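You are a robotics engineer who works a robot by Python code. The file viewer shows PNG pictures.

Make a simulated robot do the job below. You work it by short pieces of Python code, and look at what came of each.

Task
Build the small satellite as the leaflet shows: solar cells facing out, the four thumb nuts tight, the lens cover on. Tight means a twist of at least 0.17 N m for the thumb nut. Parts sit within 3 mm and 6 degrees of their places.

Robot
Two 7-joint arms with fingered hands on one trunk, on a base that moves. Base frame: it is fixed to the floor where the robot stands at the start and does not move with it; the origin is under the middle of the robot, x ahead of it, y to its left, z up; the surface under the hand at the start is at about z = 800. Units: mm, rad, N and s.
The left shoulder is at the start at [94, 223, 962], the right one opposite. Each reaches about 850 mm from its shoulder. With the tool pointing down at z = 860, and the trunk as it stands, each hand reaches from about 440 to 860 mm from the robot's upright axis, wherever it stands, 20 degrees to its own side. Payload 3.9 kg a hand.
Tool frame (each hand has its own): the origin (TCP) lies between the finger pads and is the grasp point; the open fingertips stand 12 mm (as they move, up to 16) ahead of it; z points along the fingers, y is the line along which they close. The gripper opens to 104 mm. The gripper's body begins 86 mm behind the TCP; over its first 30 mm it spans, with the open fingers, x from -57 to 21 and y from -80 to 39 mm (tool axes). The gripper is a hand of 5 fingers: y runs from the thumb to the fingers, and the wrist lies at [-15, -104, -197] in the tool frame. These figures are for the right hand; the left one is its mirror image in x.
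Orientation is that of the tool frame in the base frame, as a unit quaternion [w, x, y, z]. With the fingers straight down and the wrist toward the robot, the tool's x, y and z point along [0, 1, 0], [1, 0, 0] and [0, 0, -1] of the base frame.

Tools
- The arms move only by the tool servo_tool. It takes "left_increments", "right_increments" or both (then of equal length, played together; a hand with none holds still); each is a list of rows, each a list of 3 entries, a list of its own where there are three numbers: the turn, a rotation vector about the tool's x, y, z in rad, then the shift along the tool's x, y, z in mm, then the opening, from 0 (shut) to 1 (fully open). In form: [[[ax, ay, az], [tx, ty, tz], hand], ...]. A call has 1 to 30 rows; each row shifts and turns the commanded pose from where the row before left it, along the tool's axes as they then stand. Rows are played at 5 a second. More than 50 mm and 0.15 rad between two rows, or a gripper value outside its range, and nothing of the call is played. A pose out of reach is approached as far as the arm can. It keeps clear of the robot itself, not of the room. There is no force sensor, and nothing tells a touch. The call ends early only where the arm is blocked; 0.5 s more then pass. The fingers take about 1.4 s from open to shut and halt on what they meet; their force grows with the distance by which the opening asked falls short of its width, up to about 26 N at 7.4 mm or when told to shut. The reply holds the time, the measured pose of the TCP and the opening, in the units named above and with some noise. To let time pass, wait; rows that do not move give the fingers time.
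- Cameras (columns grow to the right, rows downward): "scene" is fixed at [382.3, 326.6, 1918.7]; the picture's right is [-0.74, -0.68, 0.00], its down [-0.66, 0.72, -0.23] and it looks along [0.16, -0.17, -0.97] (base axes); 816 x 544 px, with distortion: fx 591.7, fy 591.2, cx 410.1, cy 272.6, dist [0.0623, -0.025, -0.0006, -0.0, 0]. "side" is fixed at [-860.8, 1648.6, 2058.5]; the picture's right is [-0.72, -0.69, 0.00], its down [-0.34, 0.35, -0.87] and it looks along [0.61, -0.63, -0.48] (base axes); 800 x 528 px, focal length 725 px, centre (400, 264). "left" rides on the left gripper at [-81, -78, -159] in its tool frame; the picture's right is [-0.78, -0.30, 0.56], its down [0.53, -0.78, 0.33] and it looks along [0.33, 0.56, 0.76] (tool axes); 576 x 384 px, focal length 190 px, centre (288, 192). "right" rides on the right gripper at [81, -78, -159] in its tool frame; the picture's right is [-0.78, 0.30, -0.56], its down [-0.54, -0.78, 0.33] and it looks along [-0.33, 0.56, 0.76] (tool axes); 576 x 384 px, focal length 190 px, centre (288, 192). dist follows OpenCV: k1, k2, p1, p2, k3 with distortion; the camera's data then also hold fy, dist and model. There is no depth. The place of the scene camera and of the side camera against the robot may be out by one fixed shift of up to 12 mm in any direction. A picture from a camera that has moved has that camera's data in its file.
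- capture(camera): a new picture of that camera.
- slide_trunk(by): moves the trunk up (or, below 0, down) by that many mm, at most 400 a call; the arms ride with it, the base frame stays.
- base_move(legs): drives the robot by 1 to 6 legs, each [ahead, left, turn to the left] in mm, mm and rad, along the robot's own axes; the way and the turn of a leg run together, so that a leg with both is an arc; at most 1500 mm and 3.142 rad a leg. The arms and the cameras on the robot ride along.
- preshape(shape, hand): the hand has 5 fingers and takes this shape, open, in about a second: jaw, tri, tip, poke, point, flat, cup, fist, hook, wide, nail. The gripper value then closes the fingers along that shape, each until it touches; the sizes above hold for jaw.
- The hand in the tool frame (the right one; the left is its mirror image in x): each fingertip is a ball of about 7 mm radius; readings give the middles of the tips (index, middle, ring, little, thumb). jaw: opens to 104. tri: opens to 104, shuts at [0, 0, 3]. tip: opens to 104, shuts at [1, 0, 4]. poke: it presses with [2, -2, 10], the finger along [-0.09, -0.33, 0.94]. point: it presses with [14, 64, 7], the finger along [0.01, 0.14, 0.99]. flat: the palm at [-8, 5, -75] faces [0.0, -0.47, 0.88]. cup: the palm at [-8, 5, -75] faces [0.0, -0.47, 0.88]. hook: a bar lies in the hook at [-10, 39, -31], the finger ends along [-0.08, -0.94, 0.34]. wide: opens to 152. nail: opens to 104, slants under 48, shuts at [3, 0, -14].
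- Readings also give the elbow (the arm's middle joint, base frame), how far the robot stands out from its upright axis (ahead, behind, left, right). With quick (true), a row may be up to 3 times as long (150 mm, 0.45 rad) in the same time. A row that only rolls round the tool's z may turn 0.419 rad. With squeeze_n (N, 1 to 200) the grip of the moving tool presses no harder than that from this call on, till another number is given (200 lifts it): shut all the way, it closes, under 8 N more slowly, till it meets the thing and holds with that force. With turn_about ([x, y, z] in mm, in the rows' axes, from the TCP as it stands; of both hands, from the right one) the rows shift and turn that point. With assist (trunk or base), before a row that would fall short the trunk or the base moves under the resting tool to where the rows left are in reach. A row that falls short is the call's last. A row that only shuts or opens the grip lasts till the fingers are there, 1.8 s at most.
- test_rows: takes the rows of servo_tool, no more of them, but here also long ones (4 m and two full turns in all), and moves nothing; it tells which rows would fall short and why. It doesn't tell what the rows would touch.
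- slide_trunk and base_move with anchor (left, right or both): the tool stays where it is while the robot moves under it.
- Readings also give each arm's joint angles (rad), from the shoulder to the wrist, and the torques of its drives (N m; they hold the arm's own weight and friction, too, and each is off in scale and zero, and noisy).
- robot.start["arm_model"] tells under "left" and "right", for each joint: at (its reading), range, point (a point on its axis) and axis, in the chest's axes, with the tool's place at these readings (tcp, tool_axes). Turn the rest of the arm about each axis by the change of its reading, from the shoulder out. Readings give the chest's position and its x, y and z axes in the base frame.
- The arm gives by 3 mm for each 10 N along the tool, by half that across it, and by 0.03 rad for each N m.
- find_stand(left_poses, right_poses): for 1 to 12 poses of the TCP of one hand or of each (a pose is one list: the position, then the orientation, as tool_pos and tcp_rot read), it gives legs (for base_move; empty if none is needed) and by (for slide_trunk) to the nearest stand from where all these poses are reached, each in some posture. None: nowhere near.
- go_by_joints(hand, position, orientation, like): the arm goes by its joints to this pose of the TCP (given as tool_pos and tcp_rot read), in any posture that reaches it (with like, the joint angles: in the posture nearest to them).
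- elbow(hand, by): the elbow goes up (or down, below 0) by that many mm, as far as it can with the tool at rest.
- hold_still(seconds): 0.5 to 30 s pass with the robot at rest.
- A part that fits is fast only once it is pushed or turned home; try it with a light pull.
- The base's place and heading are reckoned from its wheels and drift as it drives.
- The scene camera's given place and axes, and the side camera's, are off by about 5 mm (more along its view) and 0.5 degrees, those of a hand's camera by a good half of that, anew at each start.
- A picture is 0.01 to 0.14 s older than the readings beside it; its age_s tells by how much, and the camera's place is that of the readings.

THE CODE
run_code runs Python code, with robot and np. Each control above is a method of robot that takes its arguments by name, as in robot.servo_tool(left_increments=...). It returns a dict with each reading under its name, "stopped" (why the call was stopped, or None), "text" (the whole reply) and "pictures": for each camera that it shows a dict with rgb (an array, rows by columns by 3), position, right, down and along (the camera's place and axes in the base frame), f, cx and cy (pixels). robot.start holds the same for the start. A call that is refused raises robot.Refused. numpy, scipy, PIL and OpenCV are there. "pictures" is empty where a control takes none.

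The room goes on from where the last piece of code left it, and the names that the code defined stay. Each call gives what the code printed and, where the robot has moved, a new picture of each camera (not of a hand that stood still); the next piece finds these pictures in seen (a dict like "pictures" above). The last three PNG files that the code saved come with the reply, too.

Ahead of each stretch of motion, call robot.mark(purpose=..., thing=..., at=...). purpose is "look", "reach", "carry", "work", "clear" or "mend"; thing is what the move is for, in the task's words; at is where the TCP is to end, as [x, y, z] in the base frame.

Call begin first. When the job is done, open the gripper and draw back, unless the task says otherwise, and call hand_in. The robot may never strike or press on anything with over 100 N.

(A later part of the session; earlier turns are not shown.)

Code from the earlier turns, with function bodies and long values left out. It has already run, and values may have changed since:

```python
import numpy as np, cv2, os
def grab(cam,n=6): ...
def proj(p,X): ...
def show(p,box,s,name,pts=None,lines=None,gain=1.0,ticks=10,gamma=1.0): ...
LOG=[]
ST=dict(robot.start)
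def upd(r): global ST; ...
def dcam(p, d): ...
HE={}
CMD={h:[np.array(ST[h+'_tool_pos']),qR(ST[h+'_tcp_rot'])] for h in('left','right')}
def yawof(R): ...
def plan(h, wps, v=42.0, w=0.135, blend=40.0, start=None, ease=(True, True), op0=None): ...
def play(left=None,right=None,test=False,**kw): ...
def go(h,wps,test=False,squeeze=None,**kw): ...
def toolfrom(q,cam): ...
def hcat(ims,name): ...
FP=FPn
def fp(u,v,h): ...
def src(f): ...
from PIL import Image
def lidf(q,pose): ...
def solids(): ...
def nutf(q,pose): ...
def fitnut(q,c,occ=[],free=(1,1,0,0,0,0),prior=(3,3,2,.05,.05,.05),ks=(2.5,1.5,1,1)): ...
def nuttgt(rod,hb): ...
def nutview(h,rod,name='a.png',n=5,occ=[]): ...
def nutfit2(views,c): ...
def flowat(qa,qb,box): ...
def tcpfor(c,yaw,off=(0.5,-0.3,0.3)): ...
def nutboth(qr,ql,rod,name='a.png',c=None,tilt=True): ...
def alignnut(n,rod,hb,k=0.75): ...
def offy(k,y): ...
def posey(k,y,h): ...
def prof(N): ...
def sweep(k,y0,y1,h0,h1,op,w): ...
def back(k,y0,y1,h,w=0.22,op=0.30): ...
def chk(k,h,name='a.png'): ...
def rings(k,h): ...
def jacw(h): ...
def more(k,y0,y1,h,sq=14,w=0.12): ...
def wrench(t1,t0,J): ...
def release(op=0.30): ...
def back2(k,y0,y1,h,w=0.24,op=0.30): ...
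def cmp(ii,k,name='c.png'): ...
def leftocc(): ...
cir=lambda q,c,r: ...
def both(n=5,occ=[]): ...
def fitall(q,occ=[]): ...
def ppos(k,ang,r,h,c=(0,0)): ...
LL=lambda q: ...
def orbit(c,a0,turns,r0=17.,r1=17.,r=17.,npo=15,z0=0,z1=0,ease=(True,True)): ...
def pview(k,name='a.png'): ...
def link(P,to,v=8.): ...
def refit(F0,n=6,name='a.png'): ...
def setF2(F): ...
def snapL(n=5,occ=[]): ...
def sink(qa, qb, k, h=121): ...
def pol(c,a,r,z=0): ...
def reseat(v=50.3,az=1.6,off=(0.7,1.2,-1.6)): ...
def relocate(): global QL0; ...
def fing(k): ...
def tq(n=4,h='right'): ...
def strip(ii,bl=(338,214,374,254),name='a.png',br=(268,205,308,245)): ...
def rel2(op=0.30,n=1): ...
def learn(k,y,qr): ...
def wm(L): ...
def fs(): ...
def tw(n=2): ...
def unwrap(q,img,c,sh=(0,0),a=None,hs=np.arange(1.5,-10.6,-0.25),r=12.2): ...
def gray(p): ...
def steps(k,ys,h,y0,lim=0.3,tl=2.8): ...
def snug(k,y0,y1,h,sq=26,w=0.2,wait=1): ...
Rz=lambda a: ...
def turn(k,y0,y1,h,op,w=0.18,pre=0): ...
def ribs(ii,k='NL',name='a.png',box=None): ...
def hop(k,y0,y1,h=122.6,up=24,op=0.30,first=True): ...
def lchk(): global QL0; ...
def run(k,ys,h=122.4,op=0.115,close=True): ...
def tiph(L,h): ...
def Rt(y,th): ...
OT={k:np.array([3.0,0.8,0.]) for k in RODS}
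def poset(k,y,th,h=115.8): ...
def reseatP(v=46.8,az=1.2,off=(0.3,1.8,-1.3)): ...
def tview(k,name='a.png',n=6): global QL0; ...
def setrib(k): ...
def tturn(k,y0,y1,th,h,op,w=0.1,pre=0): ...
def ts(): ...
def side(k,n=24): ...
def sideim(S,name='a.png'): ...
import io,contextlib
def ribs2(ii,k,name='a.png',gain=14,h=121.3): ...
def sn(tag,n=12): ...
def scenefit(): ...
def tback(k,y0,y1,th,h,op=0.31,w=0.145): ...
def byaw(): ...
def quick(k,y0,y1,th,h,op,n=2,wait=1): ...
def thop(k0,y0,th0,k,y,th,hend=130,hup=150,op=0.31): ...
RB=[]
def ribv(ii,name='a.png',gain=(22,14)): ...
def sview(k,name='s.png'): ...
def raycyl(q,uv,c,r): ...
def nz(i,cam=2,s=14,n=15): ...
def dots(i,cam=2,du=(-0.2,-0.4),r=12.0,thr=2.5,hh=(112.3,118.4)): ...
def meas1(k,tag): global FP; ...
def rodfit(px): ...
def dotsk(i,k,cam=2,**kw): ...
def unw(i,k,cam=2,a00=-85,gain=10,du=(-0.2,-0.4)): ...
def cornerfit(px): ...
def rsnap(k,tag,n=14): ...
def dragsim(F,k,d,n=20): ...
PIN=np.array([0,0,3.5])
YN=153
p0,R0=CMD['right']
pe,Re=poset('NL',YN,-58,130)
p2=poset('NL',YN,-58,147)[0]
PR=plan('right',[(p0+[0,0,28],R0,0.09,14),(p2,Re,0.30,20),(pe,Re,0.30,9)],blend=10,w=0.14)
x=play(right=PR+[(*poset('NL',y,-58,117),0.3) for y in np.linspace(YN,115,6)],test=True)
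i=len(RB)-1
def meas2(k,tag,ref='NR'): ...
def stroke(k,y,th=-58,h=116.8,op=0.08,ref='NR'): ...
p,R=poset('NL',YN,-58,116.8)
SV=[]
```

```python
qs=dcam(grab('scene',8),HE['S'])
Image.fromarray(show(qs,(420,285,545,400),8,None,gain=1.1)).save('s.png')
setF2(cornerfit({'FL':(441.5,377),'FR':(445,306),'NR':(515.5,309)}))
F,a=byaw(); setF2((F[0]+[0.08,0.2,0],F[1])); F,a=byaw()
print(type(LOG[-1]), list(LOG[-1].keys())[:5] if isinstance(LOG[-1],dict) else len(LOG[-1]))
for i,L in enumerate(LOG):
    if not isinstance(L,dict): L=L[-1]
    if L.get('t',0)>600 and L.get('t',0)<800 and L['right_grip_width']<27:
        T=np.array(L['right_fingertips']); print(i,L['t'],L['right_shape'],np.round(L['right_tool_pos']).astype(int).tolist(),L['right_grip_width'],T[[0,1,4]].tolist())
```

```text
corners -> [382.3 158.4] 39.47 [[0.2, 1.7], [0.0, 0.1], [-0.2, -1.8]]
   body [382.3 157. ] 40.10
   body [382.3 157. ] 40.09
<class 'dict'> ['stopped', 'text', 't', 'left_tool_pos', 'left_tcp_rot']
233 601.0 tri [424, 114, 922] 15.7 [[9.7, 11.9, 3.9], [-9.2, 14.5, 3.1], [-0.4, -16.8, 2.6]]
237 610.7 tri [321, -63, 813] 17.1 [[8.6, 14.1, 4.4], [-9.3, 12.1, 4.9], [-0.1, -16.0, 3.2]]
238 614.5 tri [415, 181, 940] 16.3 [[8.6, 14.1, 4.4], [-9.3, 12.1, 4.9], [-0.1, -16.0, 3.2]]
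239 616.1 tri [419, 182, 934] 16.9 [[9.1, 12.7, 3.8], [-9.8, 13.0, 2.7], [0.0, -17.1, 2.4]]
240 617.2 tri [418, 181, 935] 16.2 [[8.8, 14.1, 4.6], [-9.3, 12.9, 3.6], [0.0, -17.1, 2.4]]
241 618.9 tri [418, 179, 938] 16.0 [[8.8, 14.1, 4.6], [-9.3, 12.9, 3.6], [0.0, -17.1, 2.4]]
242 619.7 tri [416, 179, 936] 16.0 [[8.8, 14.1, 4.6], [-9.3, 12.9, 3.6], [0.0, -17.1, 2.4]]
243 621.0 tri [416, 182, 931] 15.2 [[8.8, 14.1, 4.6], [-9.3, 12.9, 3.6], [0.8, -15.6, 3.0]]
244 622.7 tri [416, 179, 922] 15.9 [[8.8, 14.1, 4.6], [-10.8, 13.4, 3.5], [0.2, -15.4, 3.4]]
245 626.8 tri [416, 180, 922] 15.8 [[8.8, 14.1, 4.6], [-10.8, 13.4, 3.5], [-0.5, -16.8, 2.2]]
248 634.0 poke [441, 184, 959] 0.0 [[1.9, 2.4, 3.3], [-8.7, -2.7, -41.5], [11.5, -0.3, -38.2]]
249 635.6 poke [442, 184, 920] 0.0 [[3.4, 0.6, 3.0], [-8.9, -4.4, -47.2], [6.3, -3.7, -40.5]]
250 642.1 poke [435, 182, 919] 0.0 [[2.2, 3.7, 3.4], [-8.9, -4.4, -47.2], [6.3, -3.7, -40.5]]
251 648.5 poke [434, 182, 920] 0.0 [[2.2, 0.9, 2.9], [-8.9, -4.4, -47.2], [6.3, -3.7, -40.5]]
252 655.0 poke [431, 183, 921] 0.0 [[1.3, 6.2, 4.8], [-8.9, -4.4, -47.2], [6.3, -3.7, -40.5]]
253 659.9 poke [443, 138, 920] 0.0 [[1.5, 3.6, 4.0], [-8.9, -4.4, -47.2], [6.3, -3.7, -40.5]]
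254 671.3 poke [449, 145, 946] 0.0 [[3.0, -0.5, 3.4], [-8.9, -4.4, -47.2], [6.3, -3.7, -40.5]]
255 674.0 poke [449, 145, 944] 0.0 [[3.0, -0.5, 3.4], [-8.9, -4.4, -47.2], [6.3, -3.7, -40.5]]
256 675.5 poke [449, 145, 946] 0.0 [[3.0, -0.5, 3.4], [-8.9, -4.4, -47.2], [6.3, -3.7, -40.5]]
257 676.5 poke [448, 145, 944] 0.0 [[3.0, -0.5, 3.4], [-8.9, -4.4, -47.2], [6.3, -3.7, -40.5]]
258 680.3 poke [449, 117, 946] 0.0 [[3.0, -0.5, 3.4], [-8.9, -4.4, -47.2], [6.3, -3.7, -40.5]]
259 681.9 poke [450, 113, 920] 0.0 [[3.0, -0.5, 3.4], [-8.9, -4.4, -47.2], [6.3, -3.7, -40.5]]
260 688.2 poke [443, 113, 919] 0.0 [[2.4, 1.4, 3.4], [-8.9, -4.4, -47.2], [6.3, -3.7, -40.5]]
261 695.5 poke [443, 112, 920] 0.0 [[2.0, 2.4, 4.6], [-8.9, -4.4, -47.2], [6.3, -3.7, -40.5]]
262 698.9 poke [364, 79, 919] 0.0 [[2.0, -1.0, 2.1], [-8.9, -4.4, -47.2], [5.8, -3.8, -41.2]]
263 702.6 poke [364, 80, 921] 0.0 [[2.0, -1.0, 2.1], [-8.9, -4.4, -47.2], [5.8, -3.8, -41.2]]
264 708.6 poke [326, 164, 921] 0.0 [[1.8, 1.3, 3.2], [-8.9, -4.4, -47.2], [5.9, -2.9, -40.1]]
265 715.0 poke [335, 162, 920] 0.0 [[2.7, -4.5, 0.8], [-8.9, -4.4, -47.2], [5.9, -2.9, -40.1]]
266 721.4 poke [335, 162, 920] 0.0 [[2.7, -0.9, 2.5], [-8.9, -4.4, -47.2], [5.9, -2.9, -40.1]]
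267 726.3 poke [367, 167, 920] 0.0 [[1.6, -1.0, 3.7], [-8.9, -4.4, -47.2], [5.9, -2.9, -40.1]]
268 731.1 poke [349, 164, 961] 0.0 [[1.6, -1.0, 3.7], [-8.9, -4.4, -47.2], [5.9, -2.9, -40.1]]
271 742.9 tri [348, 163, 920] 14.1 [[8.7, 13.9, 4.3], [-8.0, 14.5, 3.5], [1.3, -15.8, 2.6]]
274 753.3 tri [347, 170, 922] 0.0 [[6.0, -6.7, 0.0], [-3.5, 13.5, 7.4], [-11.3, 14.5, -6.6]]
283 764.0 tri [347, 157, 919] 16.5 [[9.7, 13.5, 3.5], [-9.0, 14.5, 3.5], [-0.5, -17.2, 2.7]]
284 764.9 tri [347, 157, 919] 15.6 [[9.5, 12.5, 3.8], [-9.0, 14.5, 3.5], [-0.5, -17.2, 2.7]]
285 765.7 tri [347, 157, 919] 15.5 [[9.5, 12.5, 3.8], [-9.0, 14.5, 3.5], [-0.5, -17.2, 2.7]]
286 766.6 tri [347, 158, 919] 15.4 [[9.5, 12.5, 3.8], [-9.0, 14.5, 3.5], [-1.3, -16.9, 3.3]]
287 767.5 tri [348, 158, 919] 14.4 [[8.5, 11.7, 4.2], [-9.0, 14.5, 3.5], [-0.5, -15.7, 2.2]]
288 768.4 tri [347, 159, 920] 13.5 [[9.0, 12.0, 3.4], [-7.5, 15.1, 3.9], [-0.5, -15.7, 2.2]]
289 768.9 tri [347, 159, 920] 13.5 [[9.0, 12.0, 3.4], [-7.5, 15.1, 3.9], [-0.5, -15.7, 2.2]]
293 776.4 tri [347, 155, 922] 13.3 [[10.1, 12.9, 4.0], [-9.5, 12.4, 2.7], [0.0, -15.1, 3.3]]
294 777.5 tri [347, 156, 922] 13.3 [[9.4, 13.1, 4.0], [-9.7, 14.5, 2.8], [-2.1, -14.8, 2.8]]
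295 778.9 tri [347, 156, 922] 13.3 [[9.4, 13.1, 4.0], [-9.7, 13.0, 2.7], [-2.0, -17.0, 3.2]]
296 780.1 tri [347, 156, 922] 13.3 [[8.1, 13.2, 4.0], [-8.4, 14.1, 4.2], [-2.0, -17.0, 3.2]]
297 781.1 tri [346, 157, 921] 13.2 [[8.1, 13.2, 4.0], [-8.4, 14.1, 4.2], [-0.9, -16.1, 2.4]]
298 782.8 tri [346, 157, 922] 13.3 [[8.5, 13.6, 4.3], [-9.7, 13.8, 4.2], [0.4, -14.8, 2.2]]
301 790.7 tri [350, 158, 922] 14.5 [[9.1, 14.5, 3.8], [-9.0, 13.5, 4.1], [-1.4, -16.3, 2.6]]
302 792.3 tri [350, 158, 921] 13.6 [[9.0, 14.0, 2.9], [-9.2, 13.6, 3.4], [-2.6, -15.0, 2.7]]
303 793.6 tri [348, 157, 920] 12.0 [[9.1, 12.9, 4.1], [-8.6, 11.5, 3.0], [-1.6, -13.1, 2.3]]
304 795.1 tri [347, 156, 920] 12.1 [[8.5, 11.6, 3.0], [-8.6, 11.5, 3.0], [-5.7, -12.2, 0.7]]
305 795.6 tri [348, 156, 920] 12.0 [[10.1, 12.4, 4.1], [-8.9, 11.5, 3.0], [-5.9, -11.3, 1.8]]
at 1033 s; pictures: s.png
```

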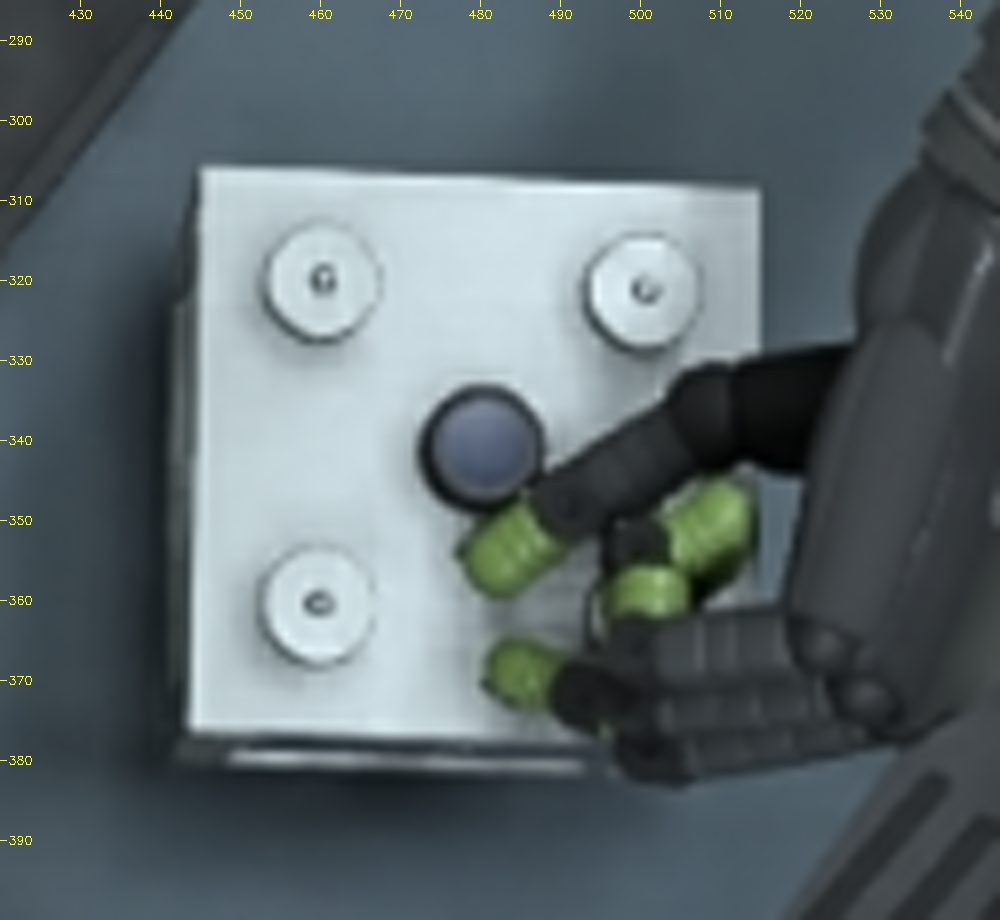

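```python
for i,L in enumerate(LOG):
    if 430<L.get('t',0)<601 and L['right_grip_width']<30:
        T=np.array(L['right_fingertips']); print(i,L['t'],L['right_shape'],np.round(L['right_tool_pos']).astype(int).tolist(),L['right_grip_width'],T[[0,1,4]].tolist())
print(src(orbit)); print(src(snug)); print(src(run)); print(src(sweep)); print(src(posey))
```

```text
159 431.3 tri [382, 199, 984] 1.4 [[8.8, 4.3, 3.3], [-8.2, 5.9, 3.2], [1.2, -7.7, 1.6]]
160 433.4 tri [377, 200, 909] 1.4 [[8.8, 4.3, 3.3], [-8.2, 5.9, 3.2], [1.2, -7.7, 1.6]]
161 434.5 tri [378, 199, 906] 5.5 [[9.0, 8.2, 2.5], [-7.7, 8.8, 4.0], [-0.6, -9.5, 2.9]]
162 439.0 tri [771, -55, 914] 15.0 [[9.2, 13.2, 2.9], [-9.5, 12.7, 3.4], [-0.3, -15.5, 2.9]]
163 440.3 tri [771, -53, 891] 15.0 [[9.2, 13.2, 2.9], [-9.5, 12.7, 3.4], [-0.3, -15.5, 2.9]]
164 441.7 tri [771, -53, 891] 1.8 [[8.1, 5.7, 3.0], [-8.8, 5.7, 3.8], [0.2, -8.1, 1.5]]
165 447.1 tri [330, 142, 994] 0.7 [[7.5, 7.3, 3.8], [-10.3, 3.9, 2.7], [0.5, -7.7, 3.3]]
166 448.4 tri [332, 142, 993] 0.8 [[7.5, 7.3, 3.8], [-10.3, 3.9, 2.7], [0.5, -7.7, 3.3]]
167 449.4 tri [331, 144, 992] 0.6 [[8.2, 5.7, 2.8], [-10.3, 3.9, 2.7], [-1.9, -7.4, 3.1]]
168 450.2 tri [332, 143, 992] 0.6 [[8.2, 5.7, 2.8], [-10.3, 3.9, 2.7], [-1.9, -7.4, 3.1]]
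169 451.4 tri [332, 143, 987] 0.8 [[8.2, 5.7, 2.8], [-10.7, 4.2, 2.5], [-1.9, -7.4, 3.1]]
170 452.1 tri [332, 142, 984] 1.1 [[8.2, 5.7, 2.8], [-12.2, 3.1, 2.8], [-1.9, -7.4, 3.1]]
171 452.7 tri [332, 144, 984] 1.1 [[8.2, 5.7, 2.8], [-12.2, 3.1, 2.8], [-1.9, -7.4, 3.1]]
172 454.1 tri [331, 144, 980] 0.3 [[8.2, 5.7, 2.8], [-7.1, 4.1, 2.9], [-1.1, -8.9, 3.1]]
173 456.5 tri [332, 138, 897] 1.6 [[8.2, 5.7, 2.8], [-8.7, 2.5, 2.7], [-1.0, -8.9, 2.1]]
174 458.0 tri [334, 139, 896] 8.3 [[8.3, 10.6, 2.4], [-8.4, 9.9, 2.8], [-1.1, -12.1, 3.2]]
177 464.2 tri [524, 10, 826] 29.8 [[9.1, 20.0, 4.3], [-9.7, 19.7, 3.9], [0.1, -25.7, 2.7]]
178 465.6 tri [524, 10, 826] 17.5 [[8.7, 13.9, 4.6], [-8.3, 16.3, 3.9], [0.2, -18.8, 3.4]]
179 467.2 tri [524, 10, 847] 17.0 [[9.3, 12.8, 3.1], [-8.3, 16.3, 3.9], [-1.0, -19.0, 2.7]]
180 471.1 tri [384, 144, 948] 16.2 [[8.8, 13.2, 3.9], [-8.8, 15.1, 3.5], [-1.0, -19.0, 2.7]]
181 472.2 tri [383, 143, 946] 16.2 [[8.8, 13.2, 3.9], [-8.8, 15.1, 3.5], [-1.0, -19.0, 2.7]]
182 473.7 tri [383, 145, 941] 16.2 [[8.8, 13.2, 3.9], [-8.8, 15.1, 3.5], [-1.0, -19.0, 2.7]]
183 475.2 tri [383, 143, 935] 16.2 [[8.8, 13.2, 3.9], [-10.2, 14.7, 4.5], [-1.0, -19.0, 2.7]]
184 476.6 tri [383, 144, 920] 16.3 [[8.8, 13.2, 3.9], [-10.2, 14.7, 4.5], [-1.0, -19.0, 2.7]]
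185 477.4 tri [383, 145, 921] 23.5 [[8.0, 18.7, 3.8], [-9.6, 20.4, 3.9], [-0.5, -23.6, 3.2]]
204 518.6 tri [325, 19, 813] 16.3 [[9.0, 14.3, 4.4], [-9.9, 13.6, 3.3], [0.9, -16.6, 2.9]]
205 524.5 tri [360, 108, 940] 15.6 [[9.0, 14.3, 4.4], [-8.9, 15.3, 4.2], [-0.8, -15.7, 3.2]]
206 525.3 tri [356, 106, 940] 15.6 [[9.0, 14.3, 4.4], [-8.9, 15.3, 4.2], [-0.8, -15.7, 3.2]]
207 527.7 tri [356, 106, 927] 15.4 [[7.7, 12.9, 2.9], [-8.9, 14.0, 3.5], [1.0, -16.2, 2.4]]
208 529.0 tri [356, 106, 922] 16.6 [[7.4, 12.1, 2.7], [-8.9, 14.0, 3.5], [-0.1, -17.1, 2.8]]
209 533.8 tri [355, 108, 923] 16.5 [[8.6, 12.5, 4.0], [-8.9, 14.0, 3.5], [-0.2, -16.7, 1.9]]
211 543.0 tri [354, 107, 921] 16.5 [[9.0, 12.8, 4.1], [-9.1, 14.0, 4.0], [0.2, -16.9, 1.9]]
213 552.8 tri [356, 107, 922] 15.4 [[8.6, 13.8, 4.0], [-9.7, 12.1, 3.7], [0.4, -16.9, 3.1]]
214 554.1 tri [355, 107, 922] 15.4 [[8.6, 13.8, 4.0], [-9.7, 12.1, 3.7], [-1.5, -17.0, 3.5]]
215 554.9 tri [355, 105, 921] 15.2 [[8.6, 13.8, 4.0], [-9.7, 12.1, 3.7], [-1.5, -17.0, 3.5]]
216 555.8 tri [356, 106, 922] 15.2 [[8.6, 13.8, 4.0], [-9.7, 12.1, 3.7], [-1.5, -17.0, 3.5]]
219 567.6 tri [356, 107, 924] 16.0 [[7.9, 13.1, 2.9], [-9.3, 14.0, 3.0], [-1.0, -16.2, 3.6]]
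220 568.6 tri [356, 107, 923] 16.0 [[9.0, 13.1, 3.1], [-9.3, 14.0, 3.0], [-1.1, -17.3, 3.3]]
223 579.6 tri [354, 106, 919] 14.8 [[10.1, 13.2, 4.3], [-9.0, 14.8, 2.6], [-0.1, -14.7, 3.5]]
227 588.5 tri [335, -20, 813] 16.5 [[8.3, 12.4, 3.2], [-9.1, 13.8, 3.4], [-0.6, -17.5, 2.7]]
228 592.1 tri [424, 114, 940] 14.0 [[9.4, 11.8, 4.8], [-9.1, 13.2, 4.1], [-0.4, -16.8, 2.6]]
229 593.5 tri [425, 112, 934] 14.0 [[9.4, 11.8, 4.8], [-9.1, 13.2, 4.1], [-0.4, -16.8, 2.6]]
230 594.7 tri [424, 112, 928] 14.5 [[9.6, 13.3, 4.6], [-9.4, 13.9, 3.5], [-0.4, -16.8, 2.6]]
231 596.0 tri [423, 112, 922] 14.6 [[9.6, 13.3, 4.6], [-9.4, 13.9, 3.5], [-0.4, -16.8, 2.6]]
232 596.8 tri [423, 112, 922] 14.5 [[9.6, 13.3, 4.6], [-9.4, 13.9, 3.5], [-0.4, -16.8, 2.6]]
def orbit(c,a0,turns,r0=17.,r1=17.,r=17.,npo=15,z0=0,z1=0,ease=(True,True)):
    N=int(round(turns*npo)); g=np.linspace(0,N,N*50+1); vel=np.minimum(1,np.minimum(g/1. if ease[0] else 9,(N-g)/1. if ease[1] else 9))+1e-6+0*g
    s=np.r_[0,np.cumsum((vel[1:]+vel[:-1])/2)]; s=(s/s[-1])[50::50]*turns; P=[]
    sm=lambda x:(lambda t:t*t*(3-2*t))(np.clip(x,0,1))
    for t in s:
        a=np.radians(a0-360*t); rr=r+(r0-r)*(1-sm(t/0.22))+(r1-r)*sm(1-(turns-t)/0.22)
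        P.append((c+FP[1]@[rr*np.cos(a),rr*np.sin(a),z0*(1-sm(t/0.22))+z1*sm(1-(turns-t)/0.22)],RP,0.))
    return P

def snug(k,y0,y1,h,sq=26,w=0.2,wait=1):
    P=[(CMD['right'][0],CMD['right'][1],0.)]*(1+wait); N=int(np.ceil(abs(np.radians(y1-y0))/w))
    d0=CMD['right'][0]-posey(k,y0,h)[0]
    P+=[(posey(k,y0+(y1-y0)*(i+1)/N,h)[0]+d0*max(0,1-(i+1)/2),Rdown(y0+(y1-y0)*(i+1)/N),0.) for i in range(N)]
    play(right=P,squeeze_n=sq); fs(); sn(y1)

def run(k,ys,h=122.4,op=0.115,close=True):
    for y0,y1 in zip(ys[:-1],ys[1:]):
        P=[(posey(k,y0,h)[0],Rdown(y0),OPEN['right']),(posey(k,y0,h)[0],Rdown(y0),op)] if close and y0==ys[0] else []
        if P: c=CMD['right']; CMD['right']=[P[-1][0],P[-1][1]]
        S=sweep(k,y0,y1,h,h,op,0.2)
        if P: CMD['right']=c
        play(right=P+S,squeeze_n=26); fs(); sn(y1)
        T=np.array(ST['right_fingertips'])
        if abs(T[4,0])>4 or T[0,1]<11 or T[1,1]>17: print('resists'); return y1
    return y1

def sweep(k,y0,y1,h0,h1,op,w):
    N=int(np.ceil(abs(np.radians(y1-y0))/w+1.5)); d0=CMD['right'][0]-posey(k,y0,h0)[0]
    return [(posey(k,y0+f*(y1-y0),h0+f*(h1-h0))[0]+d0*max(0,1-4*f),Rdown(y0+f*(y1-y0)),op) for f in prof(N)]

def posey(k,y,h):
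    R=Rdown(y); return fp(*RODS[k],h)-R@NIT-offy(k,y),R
at 1033 s; pictures: none, as the robot has not moved
```

```python
OT['NL']=np.array([3.2,-0.6,-0.2]); PIN=np.array([0,0,4.2]); YN=170
p0,R0=CMD['right']; pe,Re=poset('NL',YN,-58,130); p2=poset('NL',YN,-58,144)[0]
PR=plan('right',[(p0+[0,0,26],R0,0.08,14),(p2,Re,0.30,20),(pe,Re,0.30,9)],blend=8,w=0.14)
for p,R,o in PR: print(((p+R@PIN+OT['NL']-FP[0])@FP[1]).round(1),round(yawof(R),1),round(o,2))
x=play(right=PR+[(*poset('NL',y,-58,117),0.3) for y in np.linspace(YN,130,6)],test=True)
if 'every row is in reach' in x:
    robot.mark(purpose='mend',thing='thumb nut',at=poset('NL',YN,-58,117)[0].round().tolist())
    play(right=PR,squeeze_n=26); F,a=byaw(); setF2((F[0]+[0.08,0.2,0],F[1])); SV=[]; meas2('NL','hover')
```

```text
[ -5.8  33.7 120.2] 142.0 0.08
[ -5.8  33.7 131.6] 142.0 0.08
[ -8.9  33.7 141.1] 143.9 0.1
[-14.8  33.9 142.7] 151.0 0.15
[-22.   33.9 143.2] 158.2 0.21
[-28.8  34.  143.3] 165.3 0.26
[-33.5  34.  139.9] 170.0 0.3
[-34.   34.  132.7] 170.0 0.3
[-34.  34. 130.] 170.0 0.3
15 rows; every row is in reach
right fingertips at the last pose, as now bent (base frame): [[326.0, 169.0, 915.0], [305.0, 134.0, 949.0], [309.0, 131.0, 968.0], [310.0, 131.0, 981.0], [340.0, 151.0, 916.0]]
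t 1034.7 right pos [330.3 157.5 930.9] yaw 169.7 err [-0.3 -0.9 -1.3] rot [ 1. -8. -4.] grip 30.6 q [ 0.71  0.68 -1.14  1.83  2.   -1.16 -2.58]
   body [382.6 156.9] 40.22
  tw 0.251 t [8.73, 2.54, 7.13, 4.53, 0.93, 0.19, 0.09] tips [[-0.3, 21.8, 4.4], [0.0, -23.8, 2.4]] grip 30.6 L [0.17, -0.18, -0.12]
   body [382.6 156.9] 40.22
26 hover nut in tool [12.3 -0.3 10.8] s 0.2 tips h [130.1, 131.4] yaw 169.5 seen-cmd [ 3.  -0.4 -0. ]
26 hover view -77 (off-view, phase, strength) [(11, 1.7, 3), (40, 12.9, 13), (40, 12.9, 16)]
26 hover view 100 (off-view, phase, strength) [(-42, 17.5, 4), (8, 14.0, 3), (26, 14.3, 3), (44, 14.0, 3)]
   ref NR [(-25, 7.4), (5, 1.2), (23, 1.0), (23, 1.3), (23, 1.5), (40, 0.4), (41, 0.8), (41, 1.4)]
at 1035 s; pictures: scene, right, side, s_.png
```

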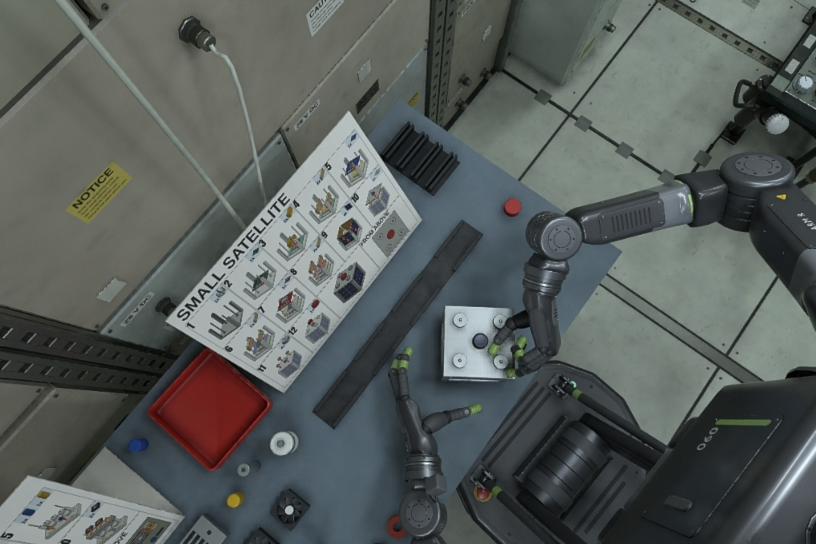

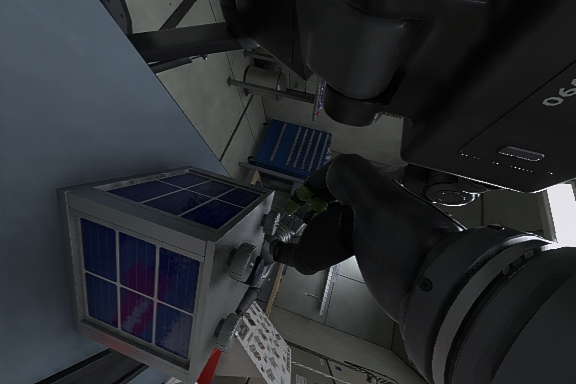

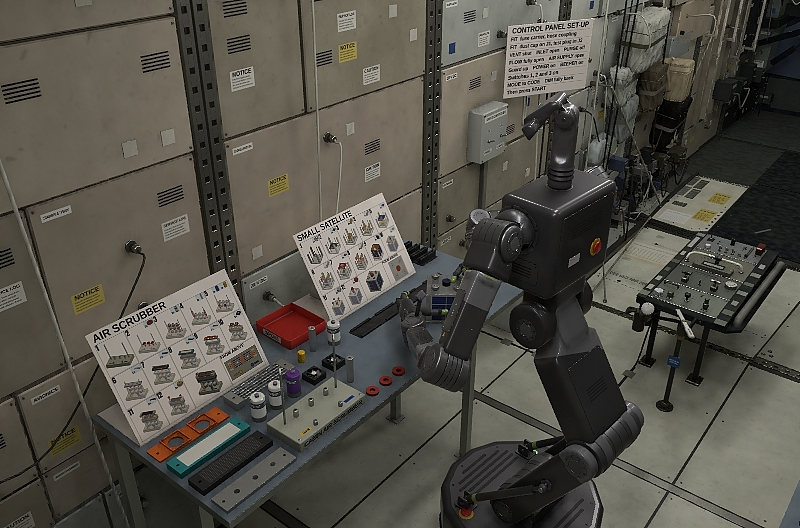

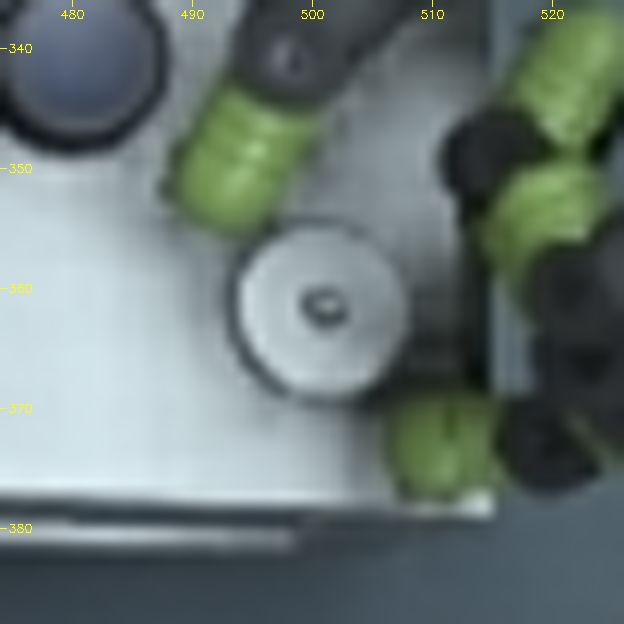

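```python
OT['NL']=np.array([3.3,-0.2,0.1])
go('right',[(*poset('NL',YN,-58,116.9),0.30,6)],w=0.1); meas2('NL','o170')
```

```text
t 1035.9 right pos [332.9 156.4 917.5] yaw 169.8 err [ 2.1 -1.4 -1.3] rot [-0. -6. -4.] grip 30.6 q [ 0.69  0.67 -1.14  1.8   1.99 -1.16 -2.61]
  tw 0.200 t [8.83, 3.95, 7.26, 4.71, 1.04, 0.14, 0.03] tips [[-0.3, 21.8, 4.4], [0.0, -23.8, 2.4]] grip 30.6 L [0.2, -0.18, -0.12]
   body [382.6 156.9] 40.19
27 o170 nut in tool [0.1 0.1 4.1] s 1.1 tips h [116.3, 117.6] yaw 169.5 seen-cmd [ 3.2 -0.7 -0.4]
27 o170 view -77 (off-view, phase, strength) [(-27, 0.4, 9), (-26, 0.6, 12), (40, 12.8, 9), (40, 12.8, 10)]
27 o170 view 100 (off-view, phase, strength) [(7, 13.0, 3), (8, 14.4, 3)]
   ref NR [(-43, 7.5), (-25, 7.1), (-25, 7.3), (-24, 7.8), (-6, 7.8), (5, 1.2), (23, 1.1), (23, 1.3), (23, 1.6), (40, 0.7), (41, 1.5), (42, 2.4)]
at 1036 s; pictures: scene, right, side, s_.png
```

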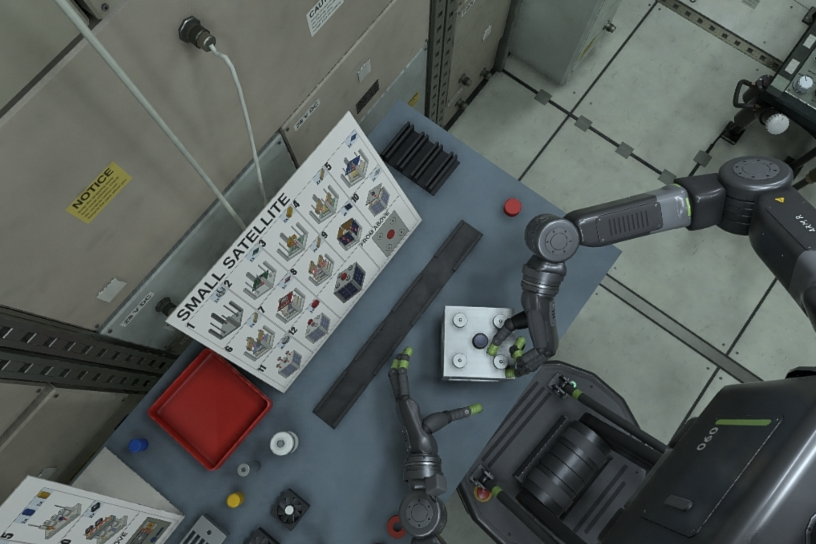

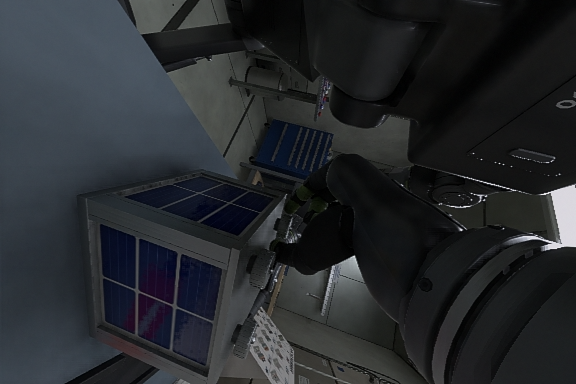

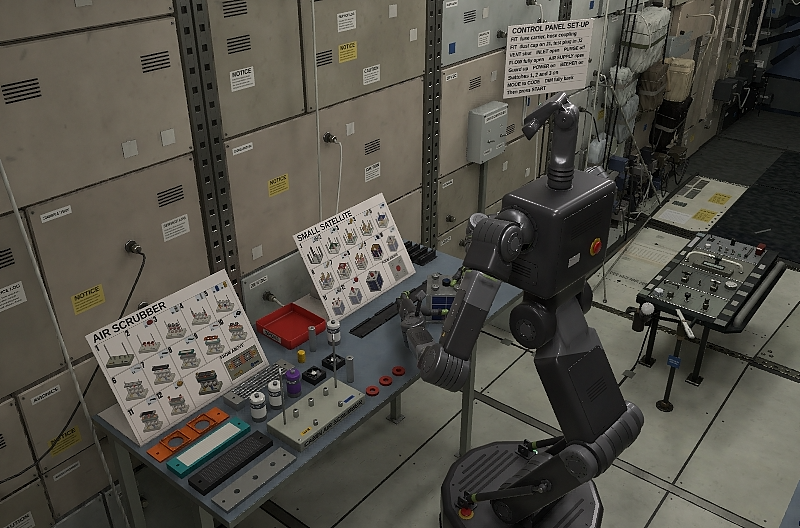

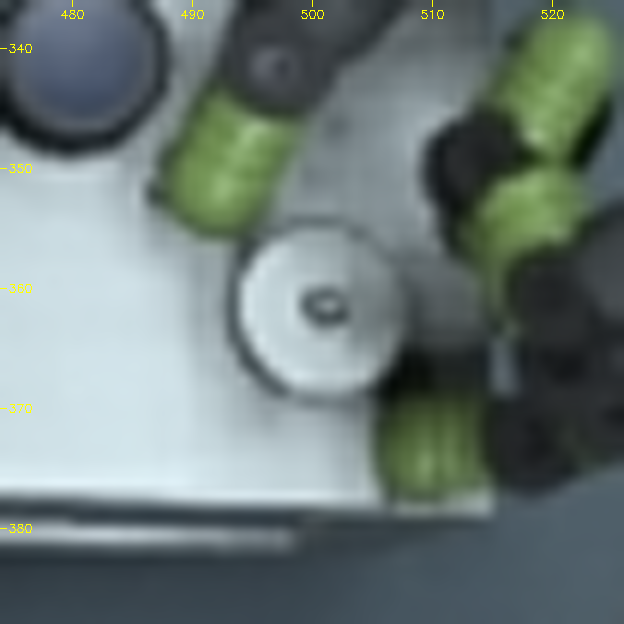

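```python
p,R=CMD['right']; SV=[]
play(right=[(p,R,0.09),(p,R,0.09)],squeeze_n=26); meas2('NL','c170')
```

```text
t 1037.5 right pos [333.5 155.5 918.4] yaw 169.7 err [ 2.7 -2.3 -0.4] rot [-1. -9. -5.] grip 14.1 q [ 0.69  0.67 -1.14  1.8   1.99 -1.16 -2.61]
  tw 0.203 t [9.3, 1.35, 7.51, 5.61, 1.35, 0.48, -0.06] tips [[2.8, 11.1, 3.4], [1.0, -10.3, 1.0]] grip 14.1 L [0.17, -0.2, -0.12]
   body [382.6 160.1] 38.98
28 c170 nut in tool [-3.4  1.3  9.4] s 7.4 tips h [114.2, 117.2] yaw 169.2 seen-cmd [ 3.3 -3.  -0.5]
28 c170 view -77 (off-view, phase, strength) [(-41, 4.3, 5), (-41, 4.6, 9), (-15, 12.6, 3), (31, 4.6, 4)]
28 c170 view 100 (off-view, phase, strength) [(-41, 2.2, 3), (-41, 2.2, 3), (-22, 3.7, 6), (11, 17.9, 4), (26, 15.7, 3), (43, 14.5, 4)]
   ref NR [(-42, 9.1), (-25, 8.1), (-25, 8.3), (-7, 8.7), (-7, 8.9), (5, 2.2), (22, 2.1), (23, 2.6), (40, 2.0), (41, 2.3), (41, 2.7)]
at 1037 s; pictures: scene, right, side, s_.png
```

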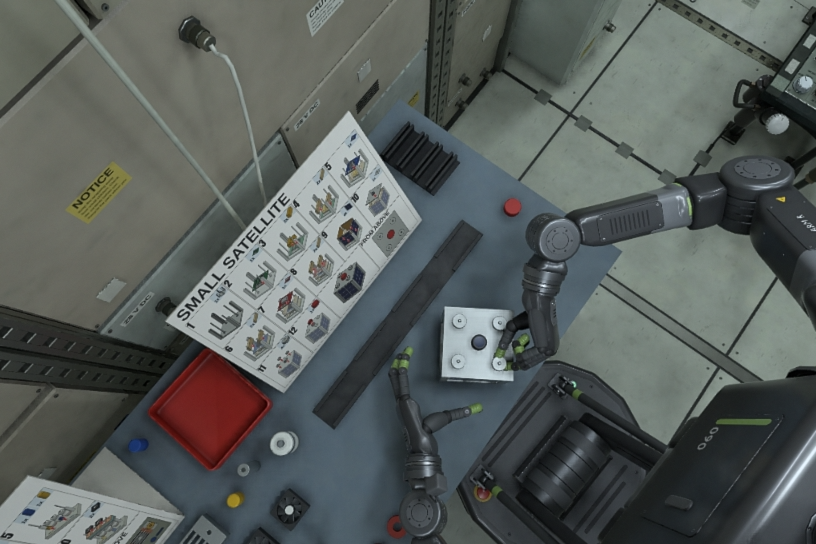

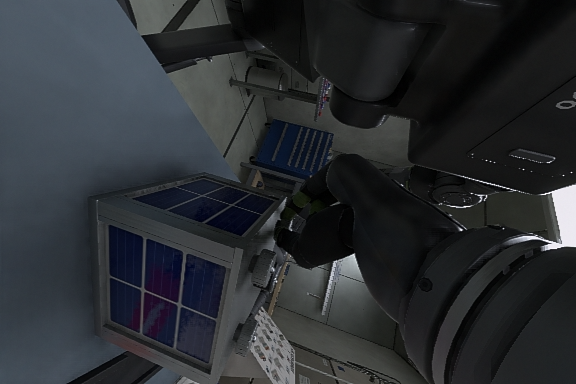

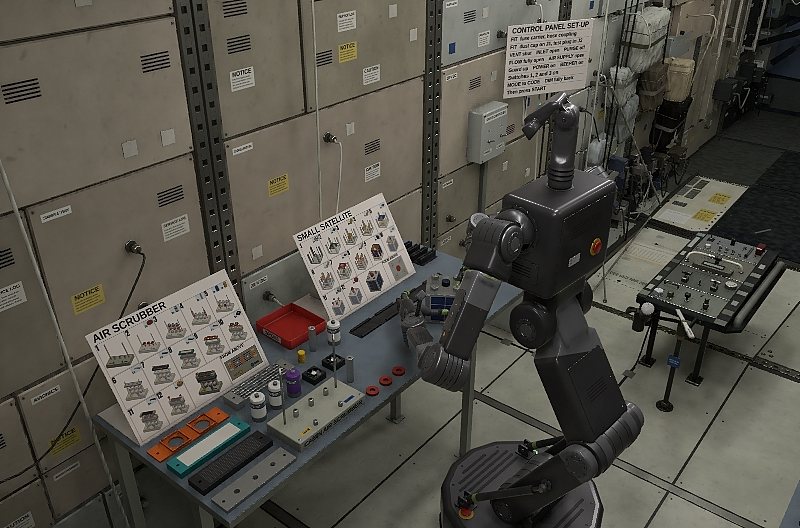

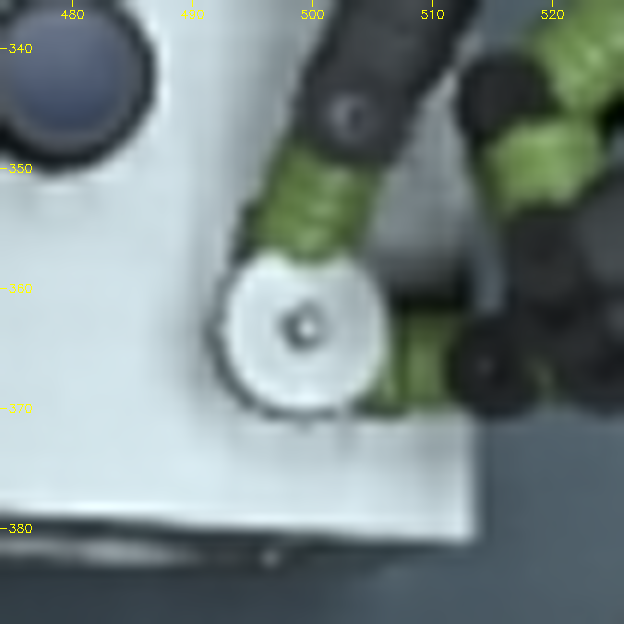

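```python
F,a=byaw(); setF2((F[0]+[0.08,0.2,0],F[1]))
r=upd(robot.hold_still(seconds=0.5)); print(r['t']); meas2('NL','wait')
```

```text
body [382.6 160.1] 38.98
1038.0
  tw 0.172 t [9.45, 1.54, 7.27, 5.3, 1.05, 0.42, -0.04] tips [[2.8, 11.1, 3.4], [1.3, -11.1, 1.3]] grip 14.1 L [0.18, -0.21, -0.13]
   body [382.7 160.4] 38.83
29 wait nut in tool [-4.   1.3  9.7] s 8.0 tips h [113.9, 116.4] yaw 169.3 seen-cmd [ 3.3 -3.1 -0.9]
29 wait view -77 (off-view, phase, strength) [(-13, 14.7, 4), (-1, 8.6, 5), (4, 13.2, 3)]
29 wait view 100 (off-view, phase, strength) [(-38, 5.1, 8), (29, 0.2, 4), (43, 14.8, 3)]
   ref NR [(-43, 8.4), (-42, 9.6), (-42, 9.7), (-25, 8.7), (-25, 8.9), (-13, 2.7), (-7, 8.7), (5, 2.7), (11, 9.0), (11, 9.2), (23, 2.6), (23, 2.8)]
at 1038 s; pictures: scene, side, s_.png
```

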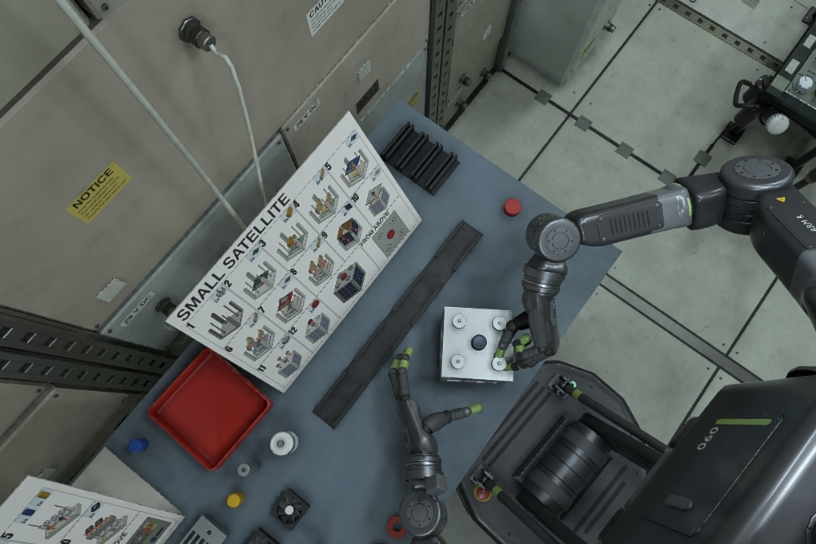

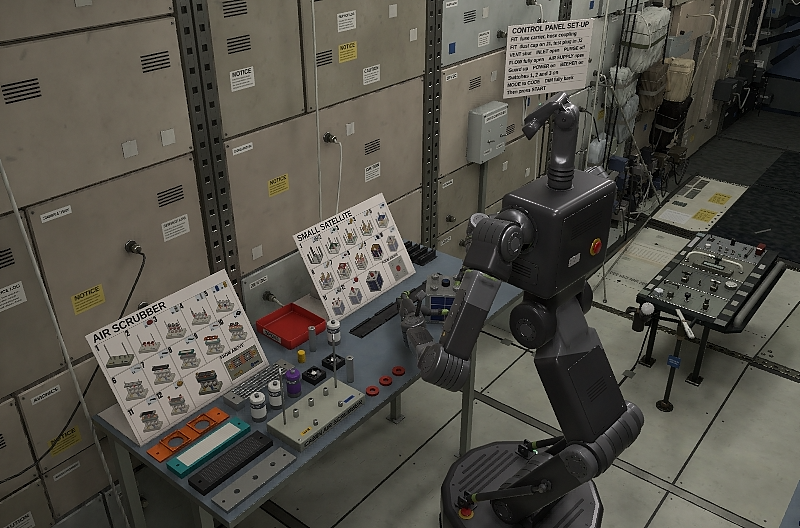

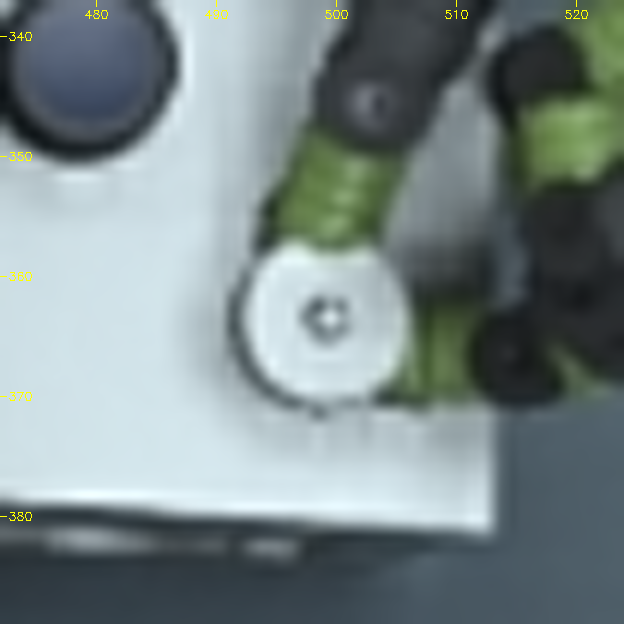

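```python
for s_ in(0.53,0.56):
    r=upd(robot.hold_still(seconds=s_)); print(r['t'],r['right_grip_width'],np.array(r['right_fingertips'])[[0,4]].tolist())
print(r['text'])
meas2('NL','wait2'); k,tag,qr,ql,F,st=RB[-1]; c=fp(-34,34,115); p,R=toolfrom(qr,'R'); T=np.array(ST['right_fingertips'])
ims=[]
for q in(qr,ql):
    u=proj(q,c[None])[0]; ims.append(np.vstack([show(q,np.r_[u-28,u+28].astype(int),11,None,gain=g,lines=l) for g,l in((2.0,[cir(q,p+R@T[i],7) for i in(0,4)]),(2.6,None))]))
hcat(ims,'a.png')
```

```text
1038.5 10.3 [[2.8, 0.6, -0.2], [-2.5, -4.4, 0.0]]
1039.1 8.0 [[1.3, 10.2, 4.2], [0.1, -13.5, 3.9]]
t: 1039.1
left_tool_pos: [387.6, 235.2, 873.5]
left_tcp_rot: [0.445, 0.54, 0.582, -0.414]
left_grip_width: 137.0
left_shape: wide
left_fingertips: [[-7.6, 73.5, -8.1], [10.4, 76.4, -6.1], [28.0, 76.5, -9.7], [43.9, 70.8, -30.2], [-0.1, -77.0, -7.8]]
left_joint angles: [-0.157, 0.709, -0.536, 1.841, 2.224, -0.232, -0.36]
left_joint torques: [3.79, 5.11, 3.89, 6.02, 0.19, -0.18, -0.12]
left_elbow: [26.3, 577.9, 997.3]
right_tool_pos: [332.7, 154.1, 918.2]
right_tcp_rot: [0.373, -0.562, 0.67, 0.309]
right_grip_width: 8.0
right_shape: tip
right_fingertips: [[1.3, 10.2, 4.2], [-8.5, -4.2, -48.2], [-25.4, -6.1, -55.4], [-36.0, -8.1, -60.5], [0.1, -13.5, 3.9]]
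right_joint angles: [0.691, 0.672, -1.138, 1.801, 1.991, -1.159, -2.613]
right_joint torques: [8.77, 0.11, 6.79, 5.87, 1.45, 0.38, -0.08]
right_elbow: [225.0, -268.1, 1054.7]
trunk travel left (down, up): [-368.0, 23.0]
robot x, y, heading: [40.2, 148.6, 0.001]
stands out: [437.0, 321.0, 508.0, 489.0]
chest position: [11.4, 147.9, 1258.3]
chest axes: [[1.0, 0.0025, -0.0028], [-0.0025, 1.0, 0.0005], [0.0028, -0.0005, 1.0]]
  tw 0.180 t [8.77, 0.11, 6.79, 5.87, 1.45, 0.38, -0.08] tips [[1.3, 10.2, 4.2], [0.1, -13.5, 3.9]] grip 8.0 L [0.19, -0.18, -0.12]
   body [380.8 163.4] 32.29
30 wait2 nut in tool [-4.9 -0.6 12.5] s 10.8 tips h [115.3, 116.8] yaw 169.5 seen-cmd [-0.2  2.9 -0.2]
30 wait2 view -78 (off-view, phase, strength) [(-33, 0.9, 11), (-14, 1.1, 5), (-13, 2.7, 6), (38, 17.3, 3)]
30 wait2 view 101 (off-view, phase, strength) [(-31, 1.8, 3), (-31, 1.8, 4), (34, 12.3, 7)]
   ref NR [(-32, 10.3), (-19, 5.2), (-7, 17.4), (-3, 2.8), (9, 14.8), (16, 4.4)]
at 1039 s; pictures: scene, right, side, s_.png, a.png
```

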